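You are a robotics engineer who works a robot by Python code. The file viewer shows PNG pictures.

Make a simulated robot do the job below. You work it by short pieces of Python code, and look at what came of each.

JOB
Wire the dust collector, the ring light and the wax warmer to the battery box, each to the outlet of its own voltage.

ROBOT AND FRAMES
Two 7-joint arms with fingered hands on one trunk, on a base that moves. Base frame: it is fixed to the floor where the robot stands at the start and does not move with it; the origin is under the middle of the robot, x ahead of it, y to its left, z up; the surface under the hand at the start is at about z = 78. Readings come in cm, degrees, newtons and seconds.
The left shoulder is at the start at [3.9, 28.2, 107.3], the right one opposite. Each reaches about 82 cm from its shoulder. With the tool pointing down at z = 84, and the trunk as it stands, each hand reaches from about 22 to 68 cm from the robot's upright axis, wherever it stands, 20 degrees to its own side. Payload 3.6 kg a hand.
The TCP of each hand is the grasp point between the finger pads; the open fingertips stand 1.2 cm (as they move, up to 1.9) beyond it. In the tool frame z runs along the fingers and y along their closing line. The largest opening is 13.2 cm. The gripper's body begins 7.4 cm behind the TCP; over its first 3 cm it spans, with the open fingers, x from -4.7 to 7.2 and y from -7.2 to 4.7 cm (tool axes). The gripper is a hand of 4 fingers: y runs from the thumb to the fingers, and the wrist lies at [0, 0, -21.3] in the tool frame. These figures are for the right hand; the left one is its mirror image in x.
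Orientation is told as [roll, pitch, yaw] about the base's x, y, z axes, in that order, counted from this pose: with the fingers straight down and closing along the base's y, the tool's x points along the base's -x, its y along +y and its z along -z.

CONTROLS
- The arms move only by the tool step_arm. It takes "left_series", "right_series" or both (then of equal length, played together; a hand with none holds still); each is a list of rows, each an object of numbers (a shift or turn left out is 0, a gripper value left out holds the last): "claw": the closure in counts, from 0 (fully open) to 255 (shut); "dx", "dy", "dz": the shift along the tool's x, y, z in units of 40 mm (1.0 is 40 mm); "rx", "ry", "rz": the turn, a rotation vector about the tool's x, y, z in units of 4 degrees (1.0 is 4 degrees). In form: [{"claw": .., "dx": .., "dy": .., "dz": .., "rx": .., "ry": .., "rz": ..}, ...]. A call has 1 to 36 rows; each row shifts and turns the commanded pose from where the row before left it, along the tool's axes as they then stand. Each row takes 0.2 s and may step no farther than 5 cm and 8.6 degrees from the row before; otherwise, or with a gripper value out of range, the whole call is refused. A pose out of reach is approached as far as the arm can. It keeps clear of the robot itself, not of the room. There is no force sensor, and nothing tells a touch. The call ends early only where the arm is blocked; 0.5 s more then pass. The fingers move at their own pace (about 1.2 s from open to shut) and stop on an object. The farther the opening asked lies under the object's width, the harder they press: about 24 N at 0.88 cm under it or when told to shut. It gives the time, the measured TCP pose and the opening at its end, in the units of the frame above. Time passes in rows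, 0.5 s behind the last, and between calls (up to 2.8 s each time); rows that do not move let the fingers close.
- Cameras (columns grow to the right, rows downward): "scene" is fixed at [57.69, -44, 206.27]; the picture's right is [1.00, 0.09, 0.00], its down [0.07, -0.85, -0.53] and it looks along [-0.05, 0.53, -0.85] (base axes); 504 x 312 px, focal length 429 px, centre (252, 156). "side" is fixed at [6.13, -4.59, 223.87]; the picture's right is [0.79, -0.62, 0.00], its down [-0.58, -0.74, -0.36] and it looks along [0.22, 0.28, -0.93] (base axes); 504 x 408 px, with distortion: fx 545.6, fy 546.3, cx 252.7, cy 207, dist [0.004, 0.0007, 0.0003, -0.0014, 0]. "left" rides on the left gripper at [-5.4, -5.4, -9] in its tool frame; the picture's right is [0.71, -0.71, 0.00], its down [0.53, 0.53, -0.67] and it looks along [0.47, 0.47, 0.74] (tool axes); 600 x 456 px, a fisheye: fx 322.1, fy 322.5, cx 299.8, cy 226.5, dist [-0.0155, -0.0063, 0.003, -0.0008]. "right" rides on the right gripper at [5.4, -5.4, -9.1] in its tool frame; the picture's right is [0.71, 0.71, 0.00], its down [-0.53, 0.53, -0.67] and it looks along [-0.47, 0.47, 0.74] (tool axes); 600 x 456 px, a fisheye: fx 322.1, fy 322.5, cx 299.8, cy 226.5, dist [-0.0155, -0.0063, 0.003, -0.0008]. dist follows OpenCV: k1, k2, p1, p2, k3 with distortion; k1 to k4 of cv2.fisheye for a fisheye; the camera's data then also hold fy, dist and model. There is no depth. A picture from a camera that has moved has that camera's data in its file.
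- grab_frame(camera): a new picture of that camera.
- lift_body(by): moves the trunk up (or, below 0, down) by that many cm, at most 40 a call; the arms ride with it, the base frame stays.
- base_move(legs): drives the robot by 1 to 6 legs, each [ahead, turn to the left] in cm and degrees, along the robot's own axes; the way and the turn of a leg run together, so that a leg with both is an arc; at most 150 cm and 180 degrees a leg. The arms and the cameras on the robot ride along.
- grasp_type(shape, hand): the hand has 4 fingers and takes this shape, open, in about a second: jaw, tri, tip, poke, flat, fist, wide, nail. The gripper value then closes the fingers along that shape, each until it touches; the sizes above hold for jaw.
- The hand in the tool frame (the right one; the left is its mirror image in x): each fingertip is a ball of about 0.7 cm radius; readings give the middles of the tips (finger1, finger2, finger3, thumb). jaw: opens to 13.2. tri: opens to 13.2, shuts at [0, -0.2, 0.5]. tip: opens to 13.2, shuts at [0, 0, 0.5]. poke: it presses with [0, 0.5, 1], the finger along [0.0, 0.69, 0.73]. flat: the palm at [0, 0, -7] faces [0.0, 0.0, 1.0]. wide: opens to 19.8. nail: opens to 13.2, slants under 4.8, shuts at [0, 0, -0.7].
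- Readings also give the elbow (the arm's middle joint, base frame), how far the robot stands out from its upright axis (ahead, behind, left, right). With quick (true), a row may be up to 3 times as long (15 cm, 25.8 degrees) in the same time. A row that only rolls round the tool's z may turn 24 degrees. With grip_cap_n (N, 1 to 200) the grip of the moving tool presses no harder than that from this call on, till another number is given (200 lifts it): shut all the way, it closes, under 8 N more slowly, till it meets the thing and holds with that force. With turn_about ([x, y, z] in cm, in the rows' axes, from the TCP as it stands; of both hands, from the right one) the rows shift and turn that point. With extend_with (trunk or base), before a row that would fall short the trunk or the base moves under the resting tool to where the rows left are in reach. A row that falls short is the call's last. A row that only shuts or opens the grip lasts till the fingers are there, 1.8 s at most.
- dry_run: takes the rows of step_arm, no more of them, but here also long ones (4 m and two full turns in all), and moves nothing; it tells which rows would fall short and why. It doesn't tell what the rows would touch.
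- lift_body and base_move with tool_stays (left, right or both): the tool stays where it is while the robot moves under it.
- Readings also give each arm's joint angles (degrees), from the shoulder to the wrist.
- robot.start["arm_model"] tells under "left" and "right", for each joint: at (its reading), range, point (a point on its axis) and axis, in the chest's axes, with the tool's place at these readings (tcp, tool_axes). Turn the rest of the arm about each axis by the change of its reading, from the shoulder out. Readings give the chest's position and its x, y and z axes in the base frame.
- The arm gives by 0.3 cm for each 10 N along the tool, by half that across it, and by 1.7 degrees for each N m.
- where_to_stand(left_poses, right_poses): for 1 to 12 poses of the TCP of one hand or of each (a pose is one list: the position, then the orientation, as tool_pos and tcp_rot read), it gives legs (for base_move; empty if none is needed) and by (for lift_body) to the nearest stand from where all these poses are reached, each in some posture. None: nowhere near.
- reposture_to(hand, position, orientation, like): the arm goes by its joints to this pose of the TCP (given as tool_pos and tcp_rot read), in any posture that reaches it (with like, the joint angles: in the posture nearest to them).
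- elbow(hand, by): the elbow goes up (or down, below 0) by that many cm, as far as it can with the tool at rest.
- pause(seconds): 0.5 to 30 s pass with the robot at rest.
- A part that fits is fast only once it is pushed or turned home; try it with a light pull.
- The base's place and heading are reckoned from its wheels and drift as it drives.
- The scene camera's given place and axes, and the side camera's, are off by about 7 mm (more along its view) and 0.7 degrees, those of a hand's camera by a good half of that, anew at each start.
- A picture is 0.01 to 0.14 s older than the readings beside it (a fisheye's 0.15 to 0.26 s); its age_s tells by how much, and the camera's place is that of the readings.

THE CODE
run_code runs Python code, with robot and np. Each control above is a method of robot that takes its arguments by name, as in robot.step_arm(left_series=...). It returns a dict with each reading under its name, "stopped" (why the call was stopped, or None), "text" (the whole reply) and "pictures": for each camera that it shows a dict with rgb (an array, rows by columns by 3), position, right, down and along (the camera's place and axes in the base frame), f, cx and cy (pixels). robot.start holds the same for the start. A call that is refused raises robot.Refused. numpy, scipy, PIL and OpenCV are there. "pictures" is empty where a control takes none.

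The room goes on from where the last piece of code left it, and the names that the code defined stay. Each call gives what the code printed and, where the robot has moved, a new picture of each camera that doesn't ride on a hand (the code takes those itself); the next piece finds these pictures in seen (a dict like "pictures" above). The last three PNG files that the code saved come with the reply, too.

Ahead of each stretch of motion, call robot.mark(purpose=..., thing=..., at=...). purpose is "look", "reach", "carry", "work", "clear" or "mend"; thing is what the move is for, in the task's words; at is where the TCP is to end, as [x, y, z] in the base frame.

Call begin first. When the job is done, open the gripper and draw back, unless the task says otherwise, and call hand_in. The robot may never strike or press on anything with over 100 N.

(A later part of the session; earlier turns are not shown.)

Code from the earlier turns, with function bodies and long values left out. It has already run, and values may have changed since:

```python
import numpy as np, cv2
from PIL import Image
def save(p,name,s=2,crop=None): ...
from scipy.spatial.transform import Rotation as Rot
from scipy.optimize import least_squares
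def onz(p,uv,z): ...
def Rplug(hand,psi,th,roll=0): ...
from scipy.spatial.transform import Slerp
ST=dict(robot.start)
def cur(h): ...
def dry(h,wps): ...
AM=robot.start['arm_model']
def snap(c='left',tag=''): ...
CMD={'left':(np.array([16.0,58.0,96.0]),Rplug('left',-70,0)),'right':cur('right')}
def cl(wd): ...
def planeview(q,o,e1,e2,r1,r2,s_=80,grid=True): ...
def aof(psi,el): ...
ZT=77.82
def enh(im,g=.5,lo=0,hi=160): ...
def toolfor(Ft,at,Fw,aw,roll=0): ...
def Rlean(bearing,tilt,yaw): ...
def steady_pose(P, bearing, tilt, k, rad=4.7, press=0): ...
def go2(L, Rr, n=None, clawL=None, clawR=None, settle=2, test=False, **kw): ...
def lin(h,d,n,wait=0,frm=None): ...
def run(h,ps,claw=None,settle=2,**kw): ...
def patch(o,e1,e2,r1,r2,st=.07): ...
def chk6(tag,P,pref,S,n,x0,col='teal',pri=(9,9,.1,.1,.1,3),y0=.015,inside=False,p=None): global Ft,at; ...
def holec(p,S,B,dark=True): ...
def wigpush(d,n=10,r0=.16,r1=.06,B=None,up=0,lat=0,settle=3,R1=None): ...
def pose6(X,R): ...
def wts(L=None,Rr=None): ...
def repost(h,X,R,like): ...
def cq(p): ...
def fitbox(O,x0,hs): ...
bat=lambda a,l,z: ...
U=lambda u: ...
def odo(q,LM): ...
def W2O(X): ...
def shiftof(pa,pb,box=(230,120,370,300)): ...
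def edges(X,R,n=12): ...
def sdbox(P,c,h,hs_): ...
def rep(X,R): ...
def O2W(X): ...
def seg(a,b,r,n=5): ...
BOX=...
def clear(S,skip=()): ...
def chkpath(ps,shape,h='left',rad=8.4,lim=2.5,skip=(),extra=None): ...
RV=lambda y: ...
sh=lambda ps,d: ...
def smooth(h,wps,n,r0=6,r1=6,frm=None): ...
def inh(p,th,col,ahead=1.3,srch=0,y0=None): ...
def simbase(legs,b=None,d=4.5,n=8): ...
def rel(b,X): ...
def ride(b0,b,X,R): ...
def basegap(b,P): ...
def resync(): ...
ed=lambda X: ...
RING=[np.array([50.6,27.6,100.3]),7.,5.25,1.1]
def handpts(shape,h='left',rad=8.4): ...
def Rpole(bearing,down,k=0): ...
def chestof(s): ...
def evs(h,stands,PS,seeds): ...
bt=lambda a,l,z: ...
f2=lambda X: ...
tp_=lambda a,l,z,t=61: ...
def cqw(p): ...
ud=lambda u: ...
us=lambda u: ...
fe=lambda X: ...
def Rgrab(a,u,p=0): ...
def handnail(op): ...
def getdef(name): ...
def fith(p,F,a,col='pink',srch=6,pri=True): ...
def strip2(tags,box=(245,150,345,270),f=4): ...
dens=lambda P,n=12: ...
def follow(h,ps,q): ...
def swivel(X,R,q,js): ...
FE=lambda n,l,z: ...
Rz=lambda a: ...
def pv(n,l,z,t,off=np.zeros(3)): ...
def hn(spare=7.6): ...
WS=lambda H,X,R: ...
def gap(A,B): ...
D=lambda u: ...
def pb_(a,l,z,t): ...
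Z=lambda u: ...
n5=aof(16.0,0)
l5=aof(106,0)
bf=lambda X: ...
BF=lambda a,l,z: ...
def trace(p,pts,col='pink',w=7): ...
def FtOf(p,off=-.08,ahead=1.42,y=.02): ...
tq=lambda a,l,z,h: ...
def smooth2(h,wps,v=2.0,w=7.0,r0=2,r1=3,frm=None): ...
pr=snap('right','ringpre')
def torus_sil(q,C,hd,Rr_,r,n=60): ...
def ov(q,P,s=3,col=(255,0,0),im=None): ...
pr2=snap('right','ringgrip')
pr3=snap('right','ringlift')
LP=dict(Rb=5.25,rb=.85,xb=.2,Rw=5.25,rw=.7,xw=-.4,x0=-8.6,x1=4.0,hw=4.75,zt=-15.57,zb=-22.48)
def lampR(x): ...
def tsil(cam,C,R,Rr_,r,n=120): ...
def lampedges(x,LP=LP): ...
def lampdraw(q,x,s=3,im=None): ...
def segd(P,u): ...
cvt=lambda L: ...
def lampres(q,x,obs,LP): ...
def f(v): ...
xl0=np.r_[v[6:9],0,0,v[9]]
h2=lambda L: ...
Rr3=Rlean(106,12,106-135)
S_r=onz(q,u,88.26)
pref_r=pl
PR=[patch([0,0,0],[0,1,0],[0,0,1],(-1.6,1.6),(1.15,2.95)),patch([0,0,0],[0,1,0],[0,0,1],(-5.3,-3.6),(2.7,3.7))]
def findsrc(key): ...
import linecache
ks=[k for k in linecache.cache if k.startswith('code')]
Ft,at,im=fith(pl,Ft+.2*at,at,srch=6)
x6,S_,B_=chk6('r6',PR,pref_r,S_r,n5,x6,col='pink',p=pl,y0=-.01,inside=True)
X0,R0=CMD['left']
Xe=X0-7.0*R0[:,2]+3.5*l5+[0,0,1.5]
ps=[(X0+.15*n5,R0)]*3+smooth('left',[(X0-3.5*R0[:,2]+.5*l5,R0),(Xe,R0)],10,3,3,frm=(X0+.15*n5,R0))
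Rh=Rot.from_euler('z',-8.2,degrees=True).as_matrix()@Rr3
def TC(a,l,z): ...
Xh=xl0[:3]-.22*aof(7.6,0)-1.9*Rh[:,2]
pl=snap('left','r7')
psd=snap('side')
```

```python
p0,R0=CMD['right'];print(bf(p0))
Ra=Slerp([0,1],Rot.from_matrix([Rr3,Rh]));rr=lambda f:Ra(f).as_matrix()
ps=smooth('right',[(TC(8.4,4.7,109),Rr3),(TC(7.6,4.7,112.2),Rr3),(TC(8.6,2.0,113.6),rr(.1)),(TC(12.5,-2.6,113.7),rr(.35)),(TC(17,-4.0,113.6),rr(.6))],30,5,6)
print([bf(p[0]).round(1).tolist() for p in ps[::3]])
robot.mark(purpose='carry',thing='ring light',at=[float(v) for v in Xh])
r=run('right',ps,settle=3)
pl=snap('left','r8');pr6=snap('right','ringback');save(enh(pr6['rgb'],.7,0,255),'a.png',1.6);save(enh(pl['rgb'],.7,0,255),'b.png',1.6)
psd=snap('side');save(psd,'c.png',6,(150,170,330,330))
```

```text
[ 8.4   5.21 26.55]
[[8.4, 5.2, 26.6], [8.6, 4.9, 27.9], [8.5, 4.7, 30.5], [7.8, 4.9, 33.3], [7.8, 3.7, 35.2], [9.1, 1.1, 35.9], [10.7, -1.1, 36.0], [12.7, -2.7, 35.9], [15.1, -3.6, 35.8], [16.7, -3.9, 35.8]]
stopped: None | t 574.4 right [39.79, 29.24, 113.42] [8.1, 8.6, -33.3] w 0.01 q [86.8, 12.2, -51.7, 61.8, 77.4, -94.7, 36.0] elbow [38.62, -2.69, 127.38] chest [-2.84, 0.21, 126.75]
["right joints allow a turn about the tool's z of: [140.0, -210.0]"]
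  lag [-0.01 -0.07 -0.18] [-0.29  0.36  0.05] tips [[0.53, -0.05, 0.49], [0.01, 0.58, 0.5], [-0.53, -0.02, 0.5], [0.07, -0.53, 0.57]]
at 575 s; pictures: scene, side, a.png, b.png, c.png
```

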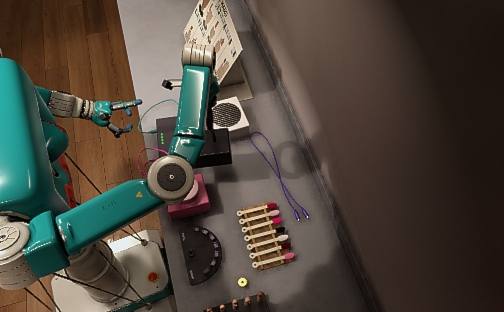

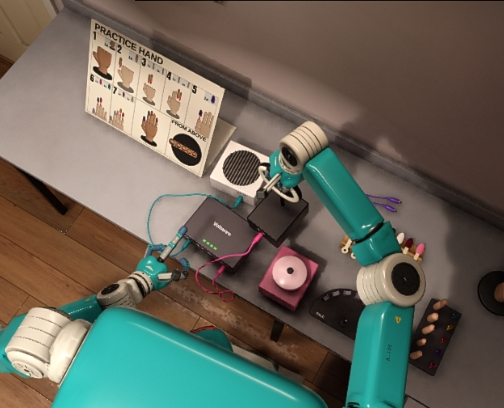

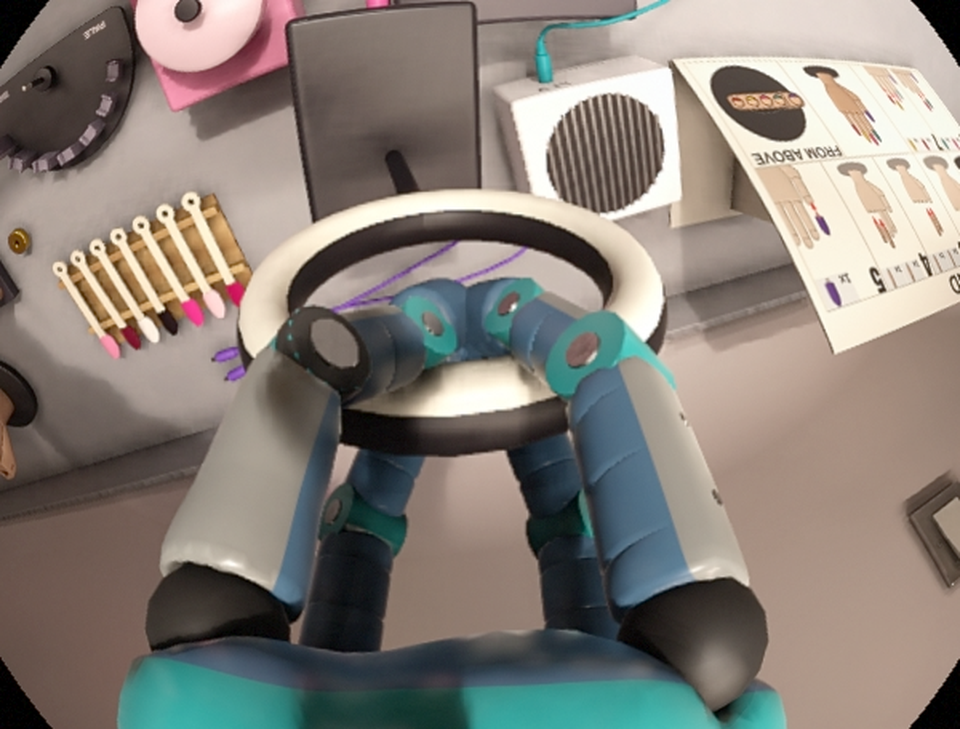

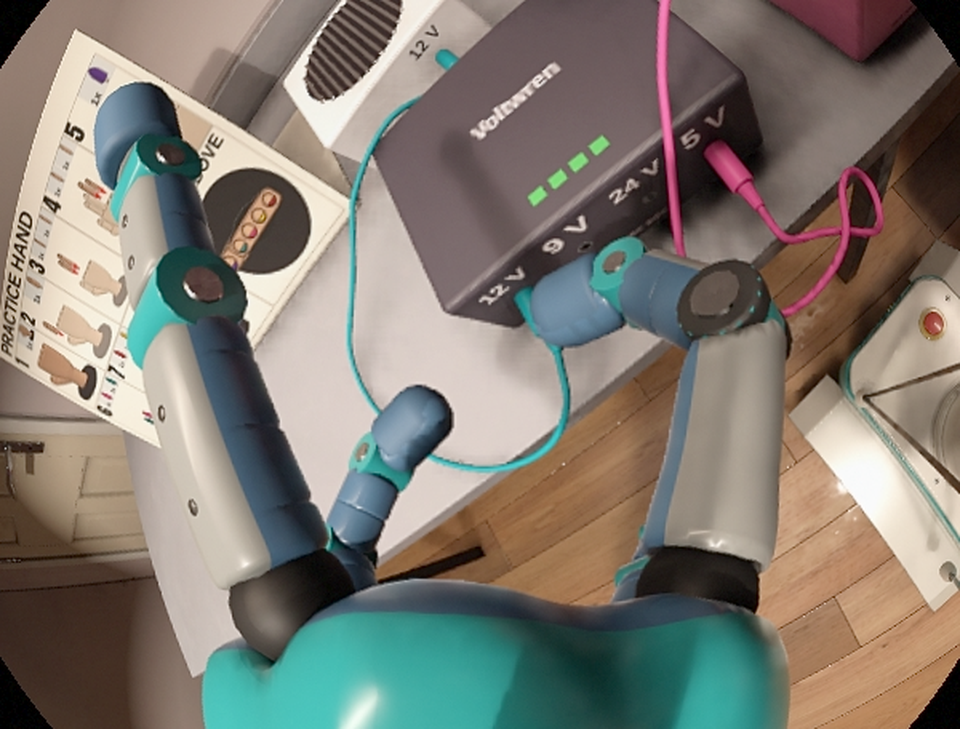

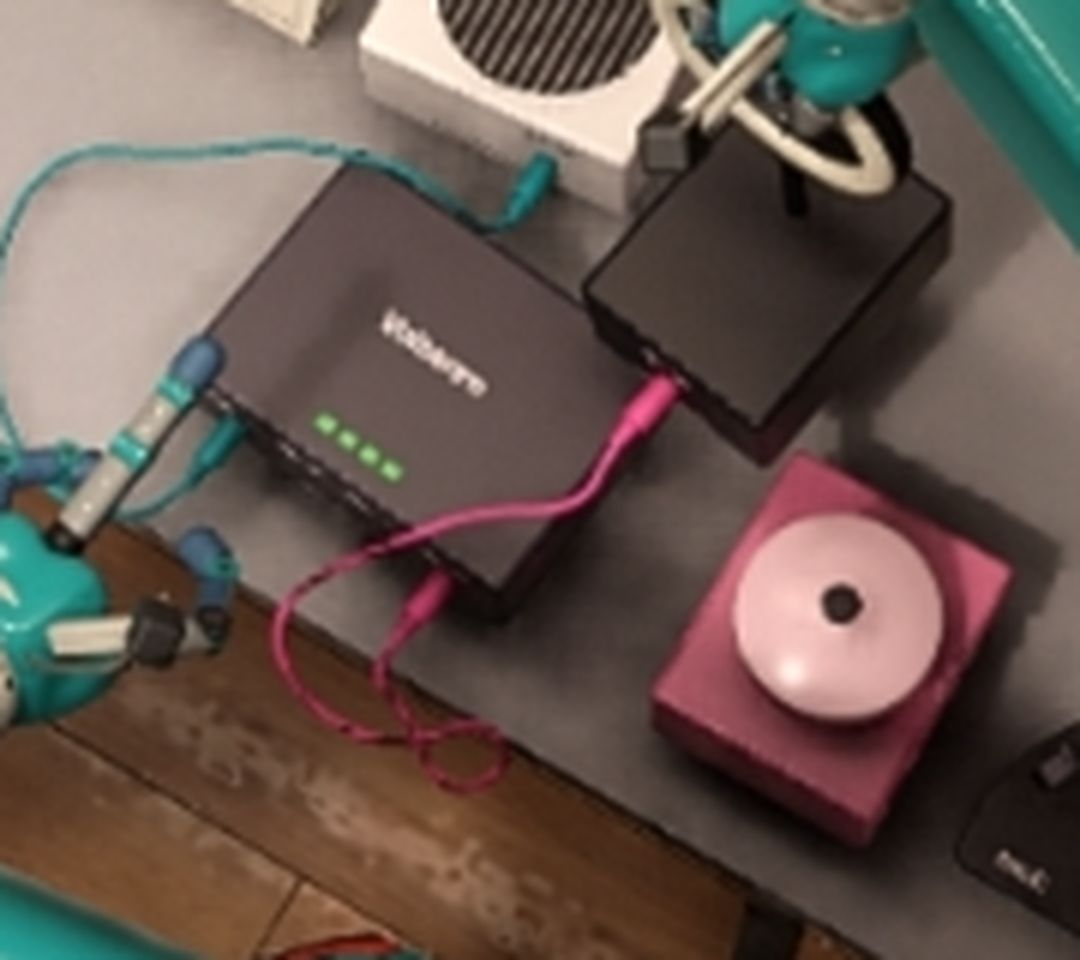

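```python
q6=cq(pr6);h16=lambda L:np.array(L,float)/1.6-.2
o6=dict(w=h16([(460,188),(340,211),(580,211),(635,252),(270,256)]),b=h16([(460,241),(340,273),(570,268),(450,456),(345,445),(560,436),(667,310),(238,335)]),left=h16([(476,20),(481,170)]),right=h16([(287,40),(311,205)]),front=h16([(300,17),(340,10),(460,2)]),pf=h16([(393,158)]))
x0=np.r_[cur('right')[0]+[.5,.6,-3.3],0,-3.5,11]
s_=least_squares(lambda x:lampres(q6,x,o6,LP),x0);xl6=s_.x;print(xl6,np.round(s_.fun,1))
T,Bm,_=lampedges(xl6);tp,tR=cur('right');loc=(Bm-tp)@tR
B0=lampedges(xl0)[1]
Xtd=B0[:2].mean(0)-Rh@loc[:2].mean(0);Xtd[2]=ZT+2.0-(loc@Rh.T)[:,2].min();print('Xtd',Xtd,bf(Xtd),'Xh',Xh,(Xtd+loc@Rh.T).round(1))
ps=smooth('right',[(TC(21.5,-7.0,113.2),Rh),(TC(24.6,-9.2,110.5),Rh),(Xtd,Rh)],18,4,8)
pts=np.vstack([np.linspace(loc[i],loc[(i+1)%4],8) for i in range(4)]);out={}
for i,(X,R) in enumerate(ps):
    for k,v in clear(np.c_[X+pts@R.T-[.6,0,0],np.zeros(len(pts))],skip=('ringbox','pole','ring')).items():
        if v<out.get(k,(5,))[0]: out[k]=(round(v,2),i)
print(out);print(dry('right',ps))
```

```text
Traceback (most recent call last):
  File "code40", line 9, in viewcam
    tp,tR=l['pose'] if 'pose' in l else l.setdefault('pose',toolpose(l))
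                                                            ~~~~~~~~^^^
  File "code35", line 3, in toolpose
    a_,b_=campose(p);return (a_+p['tp'])/2,Rot.from_matrix(np.array([b_,p['tR']])).mean().as_matrix()
          ~~~~~~~^^^
  File "code34", line 3, in campose
    t=toolcam(p['hand']);M=np.array([[.7071,-.7071,0],[.5262,.5262,-.6682],[.4724,.4724,.7441]]) if p['hand']=='left' else np.array([[.7071,.7071,0],[-.5262,.5262,-.6682],[-.4724,.4724,.7441]])
  File "code43", line 3, in toolcam
    def toolcam(h): return TC[h]
                           ~~^^^
TypeError: 'function' object is not subscriptable
at 575 s; pictures: none, as the robot has not moved
```

```python
TB=TC
import ast
for k in ks:
    s=''.join(linecache.cache[k][2])
    if 'def toolcam' in s and k!='code43' and 'linecache' not in s:
        seg_=[ast.get_source_segment(s,n_) for n_ in ast.parse(s).body if isinstance(n_,ast.FunctionDef) and n_.name=='toolcam'][0];print(k,seg_)
_ns=dict(globals());exec(seg_,_ns);_tc0=_ns['toolcam']
TC={}
for h in('left','right'):
    t=_tc0(h);s_=1 if h=='left' else -1
    M=np.array([[.7071,-.7071*s_,0],[.5262*s_,.5262,-.6682],[.4724*s_,.4724,.7441]]);M=Rot.from_matrix(M).as_matrix();t['right'],t['down'],t['along']=M;TC[h]=t
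print({k:v for k,v in TC['left'].items() if k!='rgb'})
print(bf(onz(cq(pref_r),np.array([253.45,147.36]),88.26)),'expected [0.24 5.26 10.44]')
print(onz(cq(pr),(239.5,66),84.73),'expected [50.22 27.69]')
```

```text
code7 def toolcam(hand,d=None):
    s=-1 if hand=='left' else 1
    p=dict(P0[hand]); 
    R0=Rtool(robot.start[hand+'_tcp_rot'])
    M=camR(p)@R0
    p['right'],p['down'],p['along']=M
    p['position']=np.array([s*5.4,-5.4,-9.05])
    return p
{'position': array([-5.4 , -5.4 , -9.05]), 'right': array([ 0.71, -0.71,  0.  ]), 'down': array([ 0.53,  0.53, -0.67]), 'along': array([0.47, 0.47, 0.74]), 'f': 322.1, 'cx': 299.8, 'cy': 226.5, 'fy': 322.5, 'dist': array([-0.02, -0.01,  0.  , -0.  ]), 'model': 'fisheye', 'age_s': 0.218}
[ 0.24  5.26 10.44] expected [0.24 5.26 10.44]
[50.22 27.69 84.73] expected [50.22 27.69]
at 575 s; pictures: none, as the robot has not moved
```

```python
q6=cq(pr6);h16=lambda L:np.array(L,float)/1.6-.2
o6=dict(w=h16([(460,188),(340,211),(580,211),(635,252),(270,256)]),b=h16([(460,241),(340,273),(570,268),(450,456),(345,445),(560,436),(667,310),(238,335)]),left=h16([(476,20),(481,170)]),right=h16([(287,40),(311,205)]),front=h16([(300,17),(340,10),(460,2)]),pf=h16([(393,158)]))
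x0=np.r_[cur('right')[0]+[.5,.6,-3.3],0,-3.5,11]
s_=least_squares(lambda x:lampres(q6,x,o6,LP),x0);xl6=s_.x;print(xl6,np.round(s_.fun,1))
T,Bm,_=lampedges(xl6);tp,tR=cur('right');loc=(Bm-tp)@tR
B0=lampedges(xl0)[1]
Xtd=B0[:2].mean(0)-Rh@loc[:2].mean(0);Xtd[2]=ZT+2.0-(loc@Rh.T)[:,2].min();print('Xtd',Xtd,bf(Xtd),'Xh',Xh,(Xtd+loc@Rh.T).round(1))
ps=smooth('right',[(TB(21.5,-7.0,113.2),Rh),(TB(24.6,-9.2,110.5),Rh),(Xtd,Rh)],18,4,8)
pts=np.vstack([np.linspace(loc[i],loc[(i+1)%4],8) for i in range(4)]);out={}
for i,(X,R) in enumerate(ps):
    for k,v in clear(np.c_[X+pts@R.T-[.6,0,0],np.zeros(len(pts))],skip=('ringbox','pole','ring')).items():
        if v<out.get(k,(5,))[0]: out[k]=(round(v,2),i)
print(out);print(dry('right',ps))
```

```text
[ 40.67  29.46 110.04  -2.55  -3.1   11.23] [-1.4 -0.6  0.6  2.7  0.4 -1.3 -0.2 -0.1  1.  -0.2 -0.7 -1.7  0.1  0.7 -0.   0.6 -0.5 -1.8 -1.9 -0.4 -0.1 -0. ]
Xtd [ 47.98  28.19 106.2 ] [24.55 -7.34 28.38] Xh [ 50.24  27.19 102.02] [[42.4 21.7 80.2]
 [41.1 31.3 79.8]
 [53.6 33.  80.6]
 [54.9 23.4 81. ]]
{'bat': (2.5, 0), 'wax': (2.73, 5), 'pot': (2.64, 1), 'table': (2.0, 17)}
every row is in reach
right fingertips at the last pose, as now bent (base frame): [[47.7, 28.6, 105.9], [48.4, 28.8, 106.0], [48.5, 28.0, 105.8], [47.7, 27.9, 105.7]]
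at 575 s; pictures: scene, side
```

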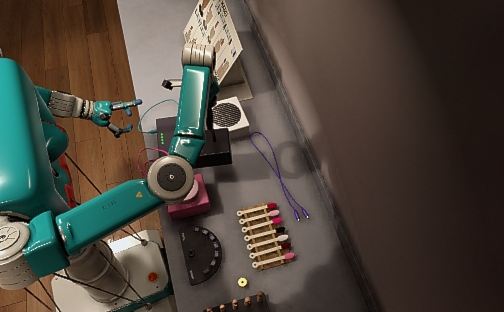

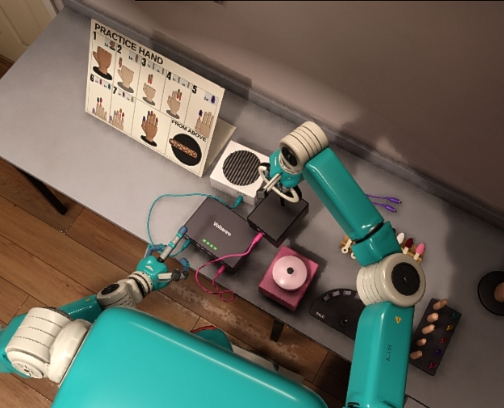

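```python
ps=smooth('right',[(TB(21.5,-7.0,113.2),Rh),(TB(24.6,-9.2,110.5),Rh),(Xtd+[0,0,-.3],Rh),(Xtd+[.15,0,-1.9],Rh)],22,4,10)
ps+=smooth('right',[(Xh,Rh)],9,2,3,frm=ps[-1])
r=run('right',ps,settle=3)
pl=snap('left','r9');pr7=snap('right','ringhome');save(enh(pr7['rgb'],.7,0,255),'a.png',1.6);save(enh(pl['rgb'],.7,0,255),'b.png',1.6)
psd=snap('side');save(psd,'c.png',6,(160,160,340,320))
```

```text
stopped: None | t 581.5 right [50.23, 27.15, 101.96] [8.3, 8.7, -36.4] w 0.01 q [79.6, 10.8, -55.0, 40.6, 73.9, -82.2, 17.0] elbow [38.51, -3.31, 122.63] chest [-2.81, 0.15, 126.68]
["right joints allow a turn about the tool's z of: [160.0, -190.0]"]
  lag [-0.01 -0.04 -0.06] [-0.05  0.34  0.2 ] tips [[0.53, -0.05, 0.49], [0.01, 0.58, 0.5], [-0.53, -0.02, 0.5], [0.03, -0.55, 0.48]]
at 582 s; pictures: scene, side, a.png, b.png, c.png
```

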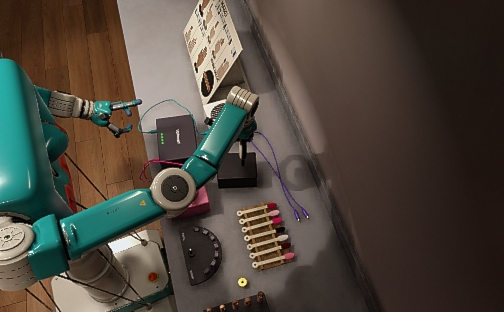

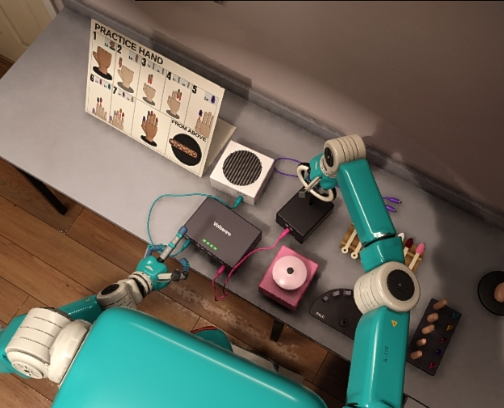

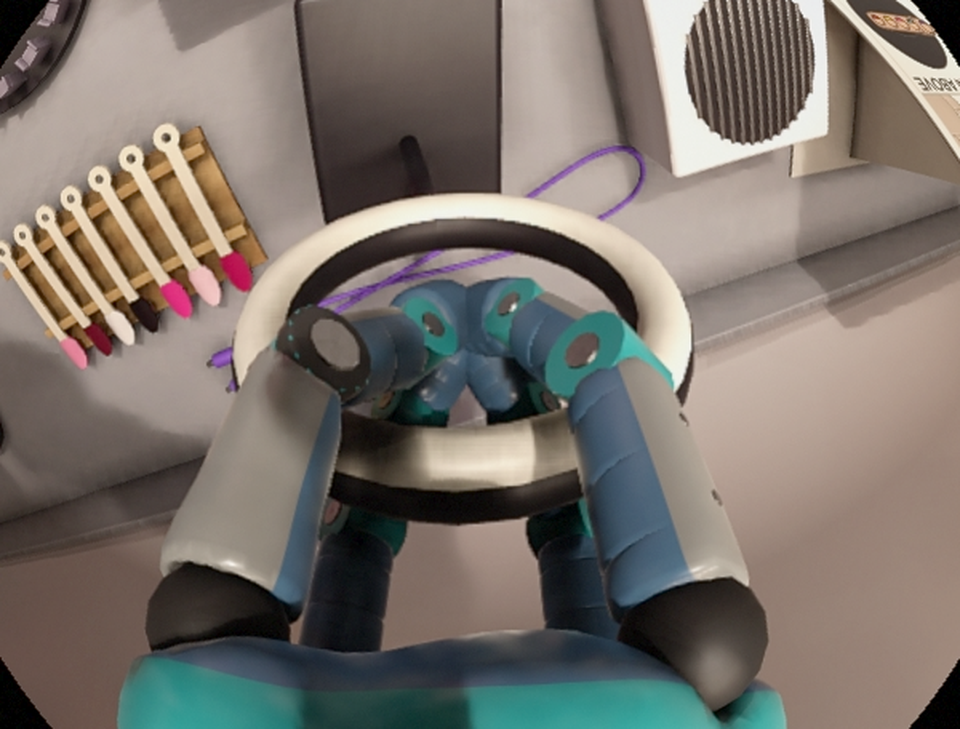

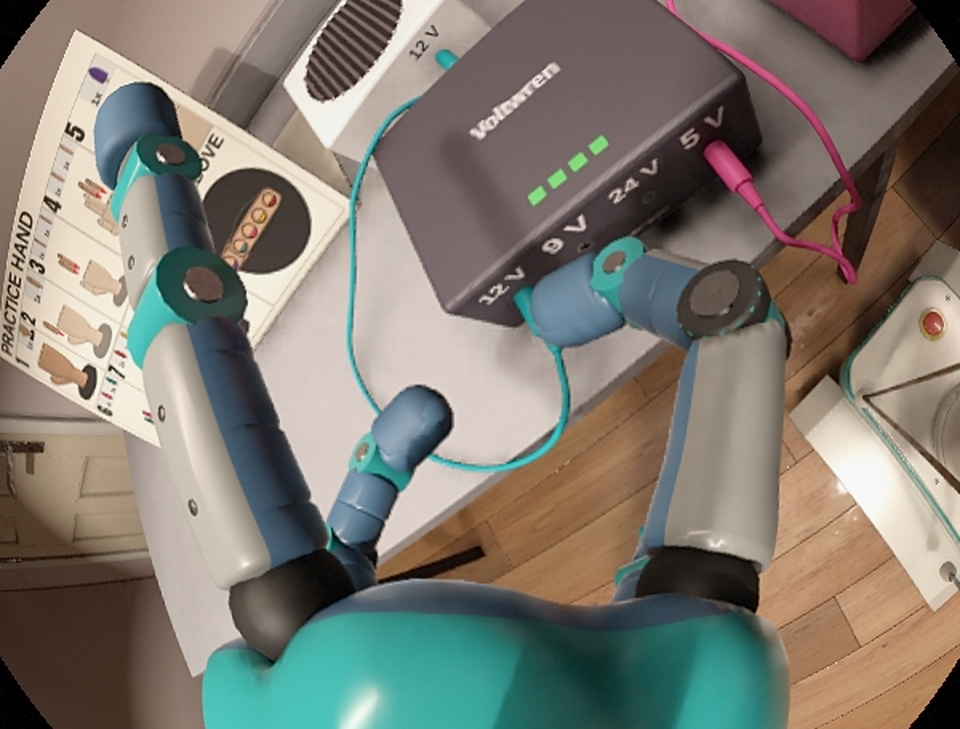

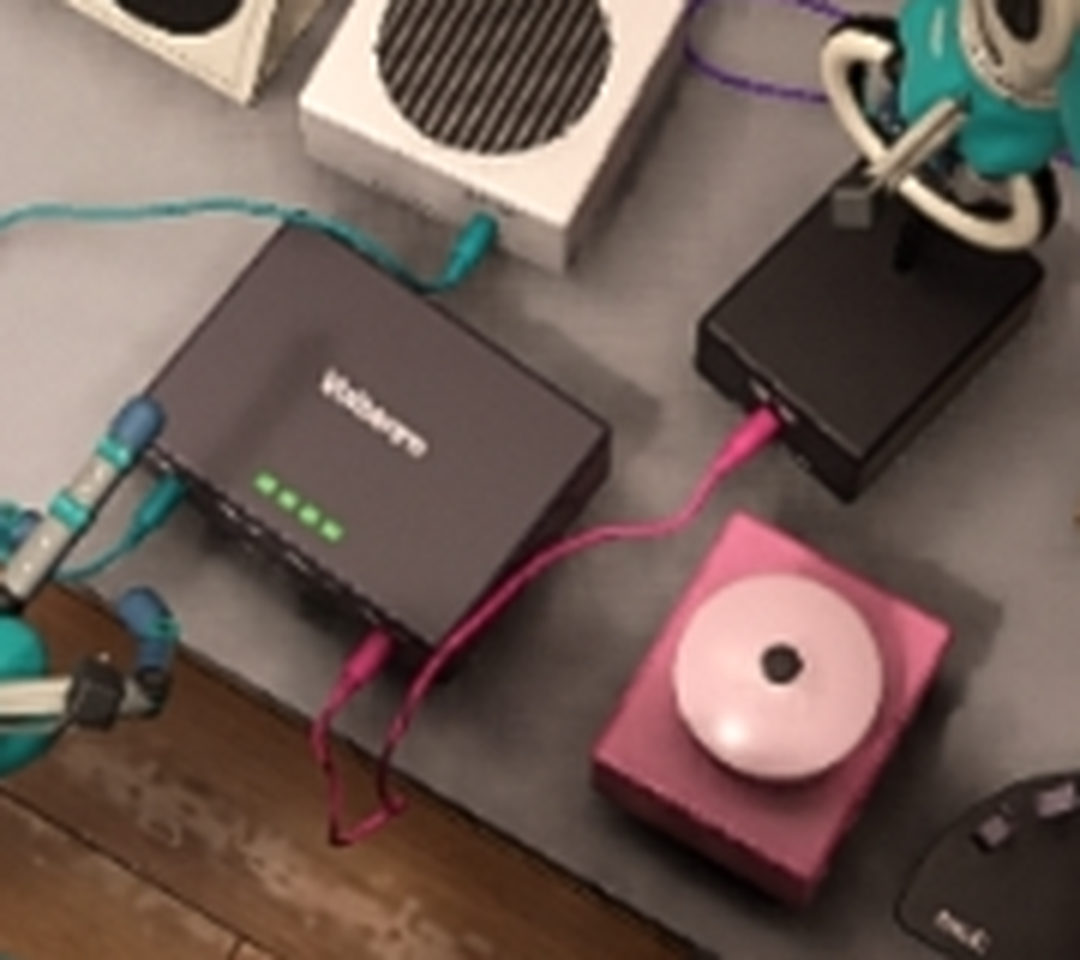

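```python
for nm in ['chestof','ikb','pose6','ortho','adj']:
    d=getdef(nm);print(d[1] if d else (nm,None))
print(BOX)
q7=cq(pr7);print('lamp foot',onz(q7,(409/1.6,145/1.6),84.73),xl0)
ims=[]
for p_ in (pr,pr2,pr3,pr7):
    q=cq(p_);ims.append(planeview(q,[0,0,ZT+.3],[0,-1,0],[-1,0,0],(-48,-4),(-80,-48),14))
Image.fromarray(np.vstack([np.hstack(ims[:2]),np.hstack(ims[2:])])).save('a.png')
q=cq(pr7);save(planeview(q,[0,0,ZT+.3],[0,-1,0],[-1,0,0],(-31,-21),(-68,-60),90,grid=False),'b.png',1)
```

```text
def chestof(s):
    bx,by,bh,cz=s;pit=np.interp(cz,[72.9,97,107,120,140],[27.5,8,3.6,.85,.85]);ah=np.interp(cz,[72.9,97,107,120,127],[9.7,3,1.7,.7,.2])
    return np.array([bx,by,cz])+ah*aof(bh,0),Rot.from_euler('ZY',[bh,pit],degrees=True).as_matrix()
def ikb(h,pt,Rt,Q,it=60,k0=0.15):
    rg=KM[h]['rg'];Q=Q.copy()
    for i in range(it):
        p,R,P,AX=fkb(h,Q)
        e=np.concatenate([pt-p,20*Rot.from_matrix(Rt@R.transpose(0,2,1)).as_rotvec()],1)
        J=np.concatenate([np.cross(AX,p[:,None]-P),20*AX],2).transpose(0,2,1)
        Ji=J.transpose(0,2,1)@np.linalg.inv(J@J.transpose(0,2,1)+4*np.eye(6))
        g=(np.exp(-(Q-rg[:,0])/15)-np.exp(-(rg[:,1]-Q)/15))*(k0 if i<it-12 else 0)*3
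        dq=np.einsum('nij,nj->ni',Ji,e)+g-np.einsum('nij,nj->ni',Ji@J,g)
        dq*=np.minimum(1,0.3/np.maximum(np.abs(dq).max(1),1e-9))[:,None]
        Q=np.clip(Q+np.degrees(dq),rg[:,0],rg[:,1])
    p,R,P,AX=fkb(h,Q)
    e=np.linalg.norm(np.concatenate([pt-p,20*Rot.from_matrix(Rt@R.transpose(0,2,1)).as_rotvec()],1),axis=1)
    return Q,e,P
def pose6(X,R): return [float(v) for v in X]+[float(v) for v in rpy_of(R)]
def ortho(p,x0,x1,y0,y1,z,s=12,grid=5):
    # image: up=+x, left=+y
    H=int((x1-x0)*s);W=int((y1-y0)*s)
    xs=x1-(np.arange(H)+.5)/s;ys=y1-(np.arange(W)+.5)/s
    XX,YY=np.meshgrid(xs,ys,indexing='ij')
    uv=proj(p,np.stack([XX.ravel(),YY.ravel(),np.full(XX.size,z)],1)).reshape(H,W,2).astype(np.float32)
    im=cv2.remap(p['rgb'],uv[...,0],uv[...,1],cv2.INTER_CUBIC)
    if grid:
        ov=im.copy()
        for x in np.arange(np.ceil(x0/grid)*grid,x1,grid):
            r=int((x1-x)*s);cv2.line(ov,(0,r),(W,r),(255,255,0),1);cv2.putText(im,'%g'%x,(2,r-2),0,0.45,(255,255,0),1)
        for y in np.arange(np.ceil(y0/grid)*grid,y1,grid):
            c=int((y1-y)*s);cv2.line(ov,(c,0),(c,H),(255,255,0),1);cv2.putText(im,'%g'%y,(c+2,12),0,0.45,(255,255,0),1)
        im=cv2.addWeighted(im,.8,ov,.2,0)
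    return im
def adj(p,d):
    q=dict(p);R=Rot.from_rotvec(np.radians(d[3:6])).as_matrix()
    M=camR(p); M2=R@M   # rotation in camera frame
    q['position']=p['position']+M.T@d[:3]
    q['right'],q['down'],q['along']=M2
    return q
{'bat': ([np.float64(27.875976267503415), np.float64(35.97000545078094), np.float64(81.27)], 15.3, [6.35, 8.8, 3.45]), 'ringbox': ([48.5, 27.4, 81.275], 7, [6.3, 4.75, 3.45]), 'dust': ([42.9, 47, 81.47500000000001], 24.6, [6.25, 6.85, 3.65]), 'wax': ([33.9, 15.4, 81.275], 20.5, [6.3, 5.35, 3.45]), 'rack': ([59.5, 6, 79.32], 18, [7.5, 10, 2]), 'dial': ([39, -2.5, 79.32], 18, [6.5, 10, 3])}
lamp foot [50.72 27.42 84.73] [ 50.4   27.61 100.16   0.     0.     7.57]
at 582 s; pictures: a.png, b.png
```

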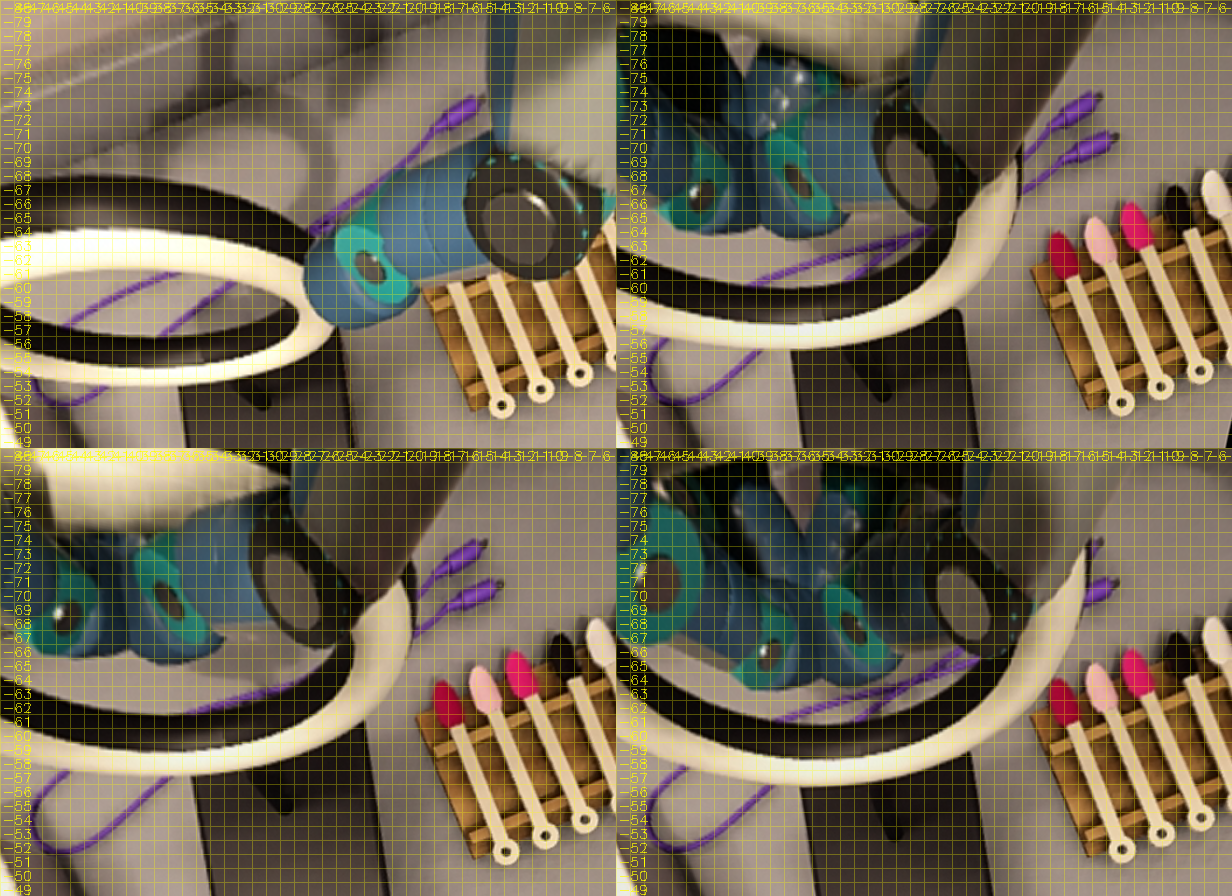

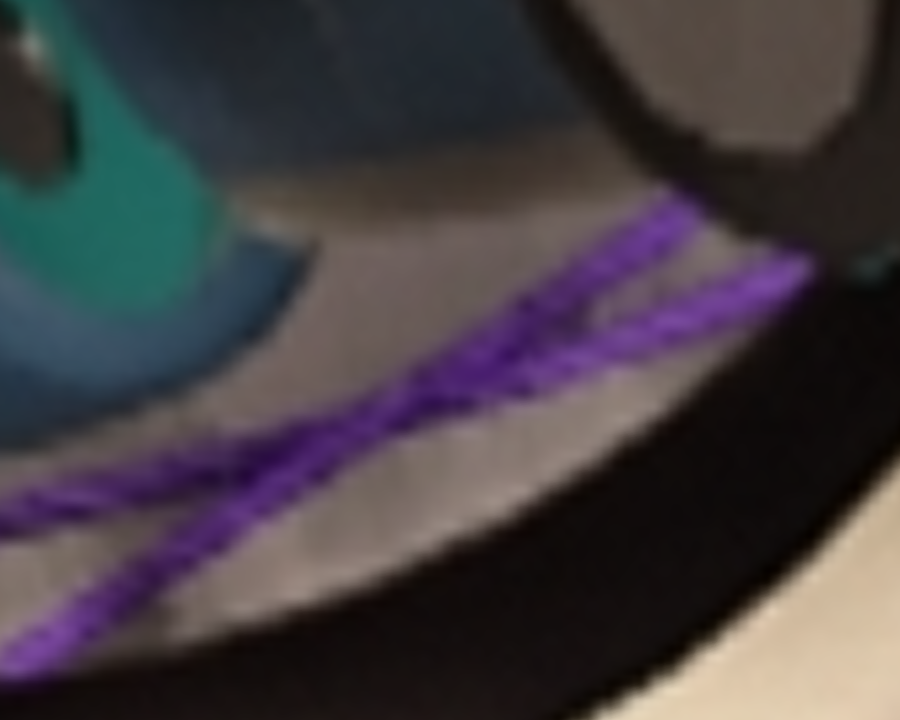

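```python
import itertools
SW=W2O([27.9,13,81.35])+[.6,0,0];nW=aof(21.2,0);lW=aof(111.2,0);S24=BF(0,4.01,3.53)
def ins(S,n,p,roll=0): F_,a_=FtOf(p);return toolfor(F_,a_,S,n,roll)
Pg=BF(-1.3,-7.8,.7);print(fe(Pg),fe(SW),fe(BF(0,-2.9,0)),bf(SW))
PL={'tilt0':(Pg+[0,0,3],Rplug('left',21,10)),'tilt25':(Pg,Rplug('left',21,25)),'tilt50':(Pg,Rplug('left',21,50)),'tilt75':(Pg,Rplug('left',21,75)),'wax62':ins(SW,nW,62),'wax72':ins(SW,nW,72),'b24':ins(S24,n5,55)}
lid=SW+8.6*nW;lid[2]=88.3
PRr={'lid':(lid+[0,0,1.2],Rlean(100,25,100-135)),'bat':steady_pose(BF(7,3,6.9),106,50,0,rad=.6)}
seedsL=[[-10,30,-41,125,-20,-52,134],[5,58,-50,101,15,-16,125],[30,40,-60,90,40,-50,100],[50,30,-50,80,60,-70,60]]
seedsR=[[45,27,-50,105,65,-58,30],[80,10,-55,40,74,-82,17]]
stands=[(bx,by,bh,cz) for bx in(-14,-9,-4,1,6) for by in(-28,-22,-16,-10,-4) for bh in(5,15,25,35,45) for cz in(115,127)]
mg,Q,P=evs('left',stands,list(PL.values()),seedsL);mr,Qr,Pr=evs('right',stands,list(PRr.values()),seedsR)
def fdist(P,s):
    A=P[...,3,:];Bq=P[...,5,:];pts=A[...,None,:]+(Bq-A)[...,None,:]*np.linspace(0,1,8)[:,None];return np.linalg.norm(pts[...,:2]-np.array(s[:2]),axis=-1).min(-1)
rows=[]
for i,s in enumerate(stands):
    fd=fdist(P[i],s);rows.append((min(mg[i].min(),mr[i].min()*1.0,(fd.min()-20)*4),s,mg[i].round(0),fd.round(0),mr[i].round(0),fe(np.r_[s[:2],0])[0]))
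rows.sort(key=lambda r:-r[0])
print(list(PL))
for r_ in rows[:22]: print(round(r_[0],1),*r_[1:])
```

```text
[  2.3 -38.8   0.7] [  3.6 -47.6   3.5] [  4.1 -34.1   0. ] [  0.89 -16.38   3.53]
['tilt0', 'tilt25', 'tilt50', 'tilt75', 'wax62', 'wax72', 'b24']
27.8 (-4, -16, 45, 115) [28. 31. 32. 34. 31. 29. 33.] [51. 48. 45. 43. 36. 35. 57.] [47. 36.] -36.7
24.2 (-9, -16, 45, 115) [32. 35. 37. 29. 27. 24. 42.] [57. 54. 50. 46. 41. 40. 60.] [52. 37.] -41.3
23.1 (1, -16, 45, 115) [25. 28. 23. 32. 24. 28. 27.] [46. 44. 41. 41. 32. 32. 54.] [42. 33.] -32.1
21.0 (-4, -10, 45, 115) [21. 24. 30. 29. 25. 24. 27.] [43. 40. 35. 33. 27. 26. 47.] [33. 45.] -34.4
19.6 (-9, -10, 45, 115) [25. 29. 32. 25. 21. 20. 35.] [50. 46. 41. 36. 33. 32. 51.] [40. 47.] -39.1
19.5 (-9, -10, 35, 115) [19. 22. 31. 27. 24. 23. 26.] [52. 48. 42. 37. 34. 33. 51.] [52. 34.] -39.1
19.4 (-14, -16, 45, 115) [38. 37. 33. 24. 22. 19. 50.] [63. 60. 55. 49. 47. 45. 64.] [51. 36.] -46.0
19.1 (1, -22, 45, 115) [34. 34. 27. 35. 25. 29. 35.] [56. 54. 52. 52. 43. 43. 65.] [50. 19.] -34.3
18.9 (-14, -10, 35, 115) [24. 27. 32. 23. 21. 19. 35.] [59. 54. 47. 41. 41. 39. 55.] [51. 33.] -43.7
18.8 (-4, -16, 35, 115) [22. 26. 23. 32. 26. 30. 25.] [53. 50. 46. 44. 38. 37. 58.] [49. 19.] -36.7
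18.8 (-4, -22, 45, 115) [37. 38. 36. 39. 34. 33. 42.] [60. 58. 55. 53. 46. 45. 67.] [53. 19.] -38.9
17.9 (1, -16, 45, 127) [37. 45. 41. 27. 29. 18. 50.] [47. 44. 42. 41. 33. 32. 55.] [51. 20.] -32.1
17.4 (6, -16, 45, 127) [35. 40. 40. 34. 33. 23. 44.] [43. 41. 40. 40. 31. 32. 54.] [47. 17.] -27.4
16.6 (6, -22, 45, 115) [30. 25. 20. 30. 18. 22. 30.] [53. 52. 51. 51. 42. 42. 64.] [46. 17.] -29.7
16.6 (-4, -10, 35, 115) [17. 19. 22. 29. 28. 26. 18.] [45. 41. 36. 33. 28. 27. 48.] [45. 33.] -34.4
15.9 (1, -16, 35, 115) [21. 19. 16. 26. 19. 23. 19.] [48. 46. 43. 42. 34. 34. 56.] [47. 18.] -32.1
15.9 (6, -16, 45, 115) [23. 19. 16. 26. 17. 21. 21.] [42. 41. 40. 40. 31. 31. 53.] [38. 30.] -27.4
15.4 (-9, -10, 25, 115) [15. 17. 23. 27. 27. 25. 18.] [53. 48. 42. 37. 35. 33. 51.] [46. 15.] -39.1
15.2 (-9, -4, 35, 115) [15. 17. 28. 23. 18. 18. 22.] [46. 40. 33. 28. 27. 25. 42.] [40. 44.] -36.8
14.9 (-14, -4, 25, 115) [15. 17. 28. 22. 18. 17. 23.] [54. 47. 39. 33. 35. 33. 46.] [51. 29.] -41.5
14.7 (-14, -10, 45, 115) [31. 31. 28. 20. 17. 15. 44.] [56. 53. 47. 41. 40. 38. 56.] [48. 48.] -43.7
14.6 (-9, -4, 45, 115) [19. 24. 26. 21. 15. 15. 31.] [45. 40. 33. 28. 26. 24. 42.] [28. 50.] -36.8
at 582 s; pictures: none, as the robot has not moved
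```

```python
PF=[(np.array([72.6,15.4,78.5]),Rplug('left',-57,0)),(np.array([72.6,15.4,88]),Rplug('left',-57,0)),(np.array([70,14.5,78.5]),Rplug('left',-70,0)),(np.array([60,12,100.]),Rplug('left',-45,5))]
stands=[(bx,by,bh,cz) for bx,by in((-4,-16),(1,-16),(4,-16),(6,-14)) for bh in(-80,-70,-60,-50,-40,-30,-20,-10) for cz in(95,105,115,127)]
seedsF=[[50,30,-50,80,60,-70,60],[60,20,0,50,0,-70,60],[40,30,50,70,-60,-70,100],[-10,30,-41,125,-20,-52,134],[60,30,-60,60,60,-60,140]]
mg,Q,P=evs('left',stands,PF,seedsF)
rows=sorted([(mg[i].min(),s,mg[i].round(0),Q[i,0].round(0),P[i,0,3].round(0)) for i,s in enumerate(stands)],key=lambda r:-r[0])
for r_ in rows[:26]: print(round(r_[0],1),*r_[1:])
print(AM['left']['range'],ST['left_joint angles'],{k:v for k,v in ST.items() if 'stand' in k})
print(wts([PF[0],PF[1]]))
```

```text
37.9 (1, -16, -30, 115) [45. 38. 48. 38.] [ 47.  70. -62.  51.  94. -70.  51.] [20. 54. -5.]
36.0 (-4, -16, -50, 115) [46. 43. 53. 36.] [ 11.  87. -44.  48. 113. -63.  40.] [ 7. 59. -3.]
33.6 (4, -16, -20, 115) [43. 37. 45. 34.] [ 58.  59. -68.  47.  91. -72.  52.] [26. 49. -5.]
33.3 (6, -14, -20, 115) [45. 39. 46. 33.] [ 57.  62. -70.  59.  90. -70.  60.] [24. 51. -5.]
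33.2 (-4, -16, -40, 115) [35. 38. 49. 33.] [ 39.  74. -55.  37. 100. -70.  40.] [16. 56. -5.]
33.0 (-4, -16, -50, 105) [45. 34. 37. 33.] [ -6. 101. -23.  58. 119. -68.  42.] [ 4. 59.  5.]
33.0 (1, -16, -40, 105) [46. 36. 45. 33.] [ 28. 100. -49.  73. 109. -69.  54.] [ 7. 59.  5.]
31.5 (4, -16, -30, 115) [48. 40. 50. 31.] [ 43.  77. -62.  64.  94. -67.  58.] [17. 56. -4.]
31.4 (1, -16, -40, 115) [52. 45. 57. 31.] [ 26.  86. -53.  63. 102. -63.  53.] [10. 59. -2.]
30.7 (4, -16, -30, 127) [31. 49. 48. 35.] [ 40.  55. -59.  33.  91. -60.  43.] [ 21.  50. -13.]
30.5 (4, -16, -30, 105) [40. 31. 42. 32.] [ 51.  89. -61.  75.  99. -75.  61.] [14. 58.  3.]
30.4 (1, -16, -40, 127) [30. 53. 48. 34.] [ 29.  38.  54.  32.  -2. -79.  19.] [ 18.  48. -19.]
29.8 (6, -14, -10, 115) [30. 36. 43. 36.] [ 67.  39. -71.  32.  87. -74.  47.] [32. 40. -6.]
29.7 (1, -16, -30, 105) [38. 30. 40. 31.] [ 57.  84. -65.  64.  99. -77.  55.] [17. 56.  2.]
29.4 (4, -16, -40, 127) [49. 57. 60. 29.] [ 22.  71. -55.  51.  98. -54.  50.] [ 12.  56. -10.]
29.3 (4, -16, -40, 105) [46. 33. 40. 29.] [ -3. 101. -17.  81. 105. -68.  60.] [ 4. 59.  5.]
29.3 (6, -14, -30, 127) [46. 51. 58. 29.] [ 37.  60. -62.  48.  89. -58.  54.] [ 19.  52. -12.]
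29.0 (6, -14, -30, 115) [49. 41. 51. 29.] [ 42.  79. -62.  73.  92. -66.  65.] [16. 57. -3.]
28.9 (-4, -16, -40, 105) [39. 29. 42. 31.] [ 43.  89. -56.  53. 104. -76.  46.] [13. 58.  2.]
28.9 (6, -14, -30, 105) [41. 31. 43. 29.] [ 50.  91. -60.  83.  98. -74.  67.] [13. 58.  4.]
28.9 (6, -14, -80, 115) [32. 31. 42. 29.] [ -21.  103. -105.   81.   60.   43.  140.] [-1. 59.  5.]
28.8 (4, -16, -20, 105) [37. 31. 39. 29.] [ 70.  72. -75.  62.  97. -78.  58.] [23. 52.  2.]
28.7 (1, -16, -50, 105) [32. 33. 29. 34.] [-33.  82.  30.  76.  88. -83.  55.] [-4. 59. -2.]
28.6 (1, -16, -50, 115) [51. 34. 47. 29.] [-15.  92. -22.  68. 109. -56.  51.] [ 2. 60.  0.]
28.3 (-4, -16, -60, 115) [39. 28. 34. 40.] [-27.  89. -17.  51. 122. -58.  35.] [-1. 59. -1.]
27.9 (6, -14, -10, 105) [36. 30. 38. 28.] [ 79.  54. -80.  53.  97. -79.  57.] [30. 45.  2.]
[[-66.0, 170.0], [-23.0, 147.0], [-147.0, 147.0], [2.0, 144.0], [-164.0, 164.0], [-115.0, 115.0], [-172.0, 172.0]] [-19.3, 41.6, -35.6, 142.6, -16.1, -54.8, 134.0] {'stands out': [63.7, 25.7, 54.9, 34.7]}
legs: [[0.0, -63.4], [16.77, 0.0], [0.0, 3.4]]
by: -10.0
at 582 s; pictures: scene, side
```

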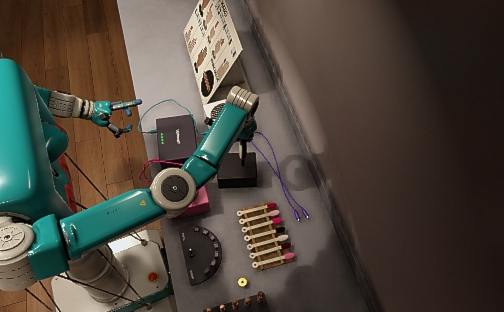

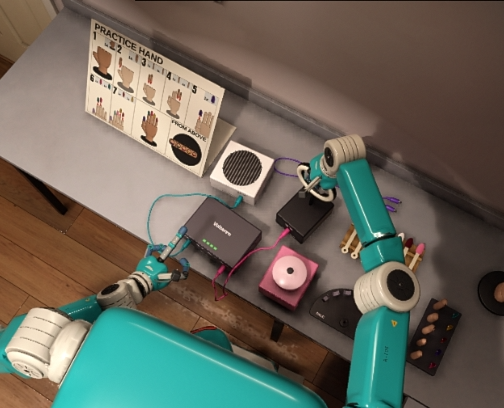

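```python
b0=np.array(ST['robot x, y, heading'],float);print(b0,fe(np.r_[b0[:2],0]))
def rel(b,a,l,z): return np.r_[b[:2]+a*aof(b[2],0)[:2]+l*aof(b[2]+90,0)[:2],z]
XL=rel(b0,35,34,106);RL=Rplug('left',b0[2]-17,8)
XR=rel(b0,41,-16,110);RR=Rlean(b0[2]+50,25,b0[2]+50-135)
print(XL,XR)
pL,RL0=CMD['left'];pR,RR0=CMD['right']
psL=smooth('left',[(XL,RL)],22,5,5)
psR=[(pR,RR0)]*5+smooth('right',[(pR-5*RR0[:,2],RR0),(pR-9.3*RR0[:,2]+[-1.0,-1.2,0],RR0),(pR+[-4,-13,10.5],Slerp([0,1],Rot.from_matrix([RR0,RR]))(.5).as_matrix()),(XR,RR)],19,3,5)
RING[0]=O2W(np.array([50.6,27.42,100.2])-[.6,0,0]);RING[3]=1.0
chkpath([(X-[.6,0,0],R) for X,R in psL],'nail','left',lim=8);chkpath([(X-[.6,0,0],R) for X,R in psR],'jaw','right',4.4,lim=8)
go2(psL,psR,test=True)
print(follow('left',psL[::4]+[psL[-1]],np.array(ST['left_joint angles'],float)))
def foot(b,hf=27,hb=26,hw=25): return np.array([rel(b,a,l,0) for a,l in[(hf,hw),(hf,-hw),(-hb,-hw),(-hb,hw)]])
def legd(b): return float(sdbox(np.array([W2O([29.5,13,0])]),np.r_[b[:2],0],b[2],np.array([27,25,5.]))[0])
for legs in ([[-7,-10],[0,-62],[16,0]],[[-8,-25],[0,-50],[16,8]],[[-6,-30],[3,-45],[14,8]]):
    o=simbase(legs);print(legs,o[-1].round(1),'leg',round(min(legd(b) for b in o),1),round(legd(b0),1))
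```

```text
[-2.96 -0.29 29.1 ] [-29.8 -48.4 -77.8]
[ 11.09  46.44 106.  ] [ 40.65   5.67 110.  ]
clear {'table': (7.64, 0)}
clear {'ring': (1.12, 0), 'pole': (7.5, 0)}
left hand would fall short: row 4, 5, 6, 7, 8, 9, 10, 11, 12, 13, 14, 15, 16, 17, 18, 19, 20, 21 (row 4: joint 4 at its end (1 is at the shoulder); short by 0.6 cm and 2.0 degrees; another posture of the arm reaches the last pose; with extend_with the robot looks for a place from which the rows are in reach)
left fingertips at the last pose, as now bent (base frame): [[20.1, 48.4, 108.1], [10.5, 48.6, 106.7], [1.7, 44.5, 105.4], [11.4, 44.2, 106.6]]
right fingertips at the last pose, as now bent (base frame): [[40.4, 6.2, 109.7], [41.1, 6.1, 109.7], [40.9, 5.4, 109.4], [40.2, 5.6, 109.4]]
[([-39, -16, -6, 141, 18, -56, 52], 0.21, [-23.0, 9.0, 101.0]), ([-30, -16, 0, 141, 16, -69, 55], 2.38, [-20.0, 12.0, 99.0]), ([-6, 14, 0, 141, 24, -98, 89], 3.65, [-19.0, 32.0, 96.0]), ([7, 34, -2, 141, 42, -112, 110], 1.91, [-17.0, 44.0, 101.0]), ([17, 52, -6, 138, 62, -112, 124], 0.0, [-17.0, 52.0, 109.0]), ([24, 60, -10, 132, 73, -112, 126], 0.0, [-16.0, 54.0, 114.0]), ([24, 60, -10, 132, 74, -112, 126], 0.0, [-16.0, 55.0, 114.0])]
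[[-7, -10], [0, -62], [16, 0]] [  2.7  -9.1 -45.1] leg 3.8 7.2
[[-8, -25], [0, -50], [16, 8]] [  1.4  -8.5 -39.9] leg 4.3 7.2
[[-6, -30], [3, -45], [14, 8]] [  4.5  -7.6 -39.9] leg 1.2 7.2
at 582 s; pictures: scene, side
```

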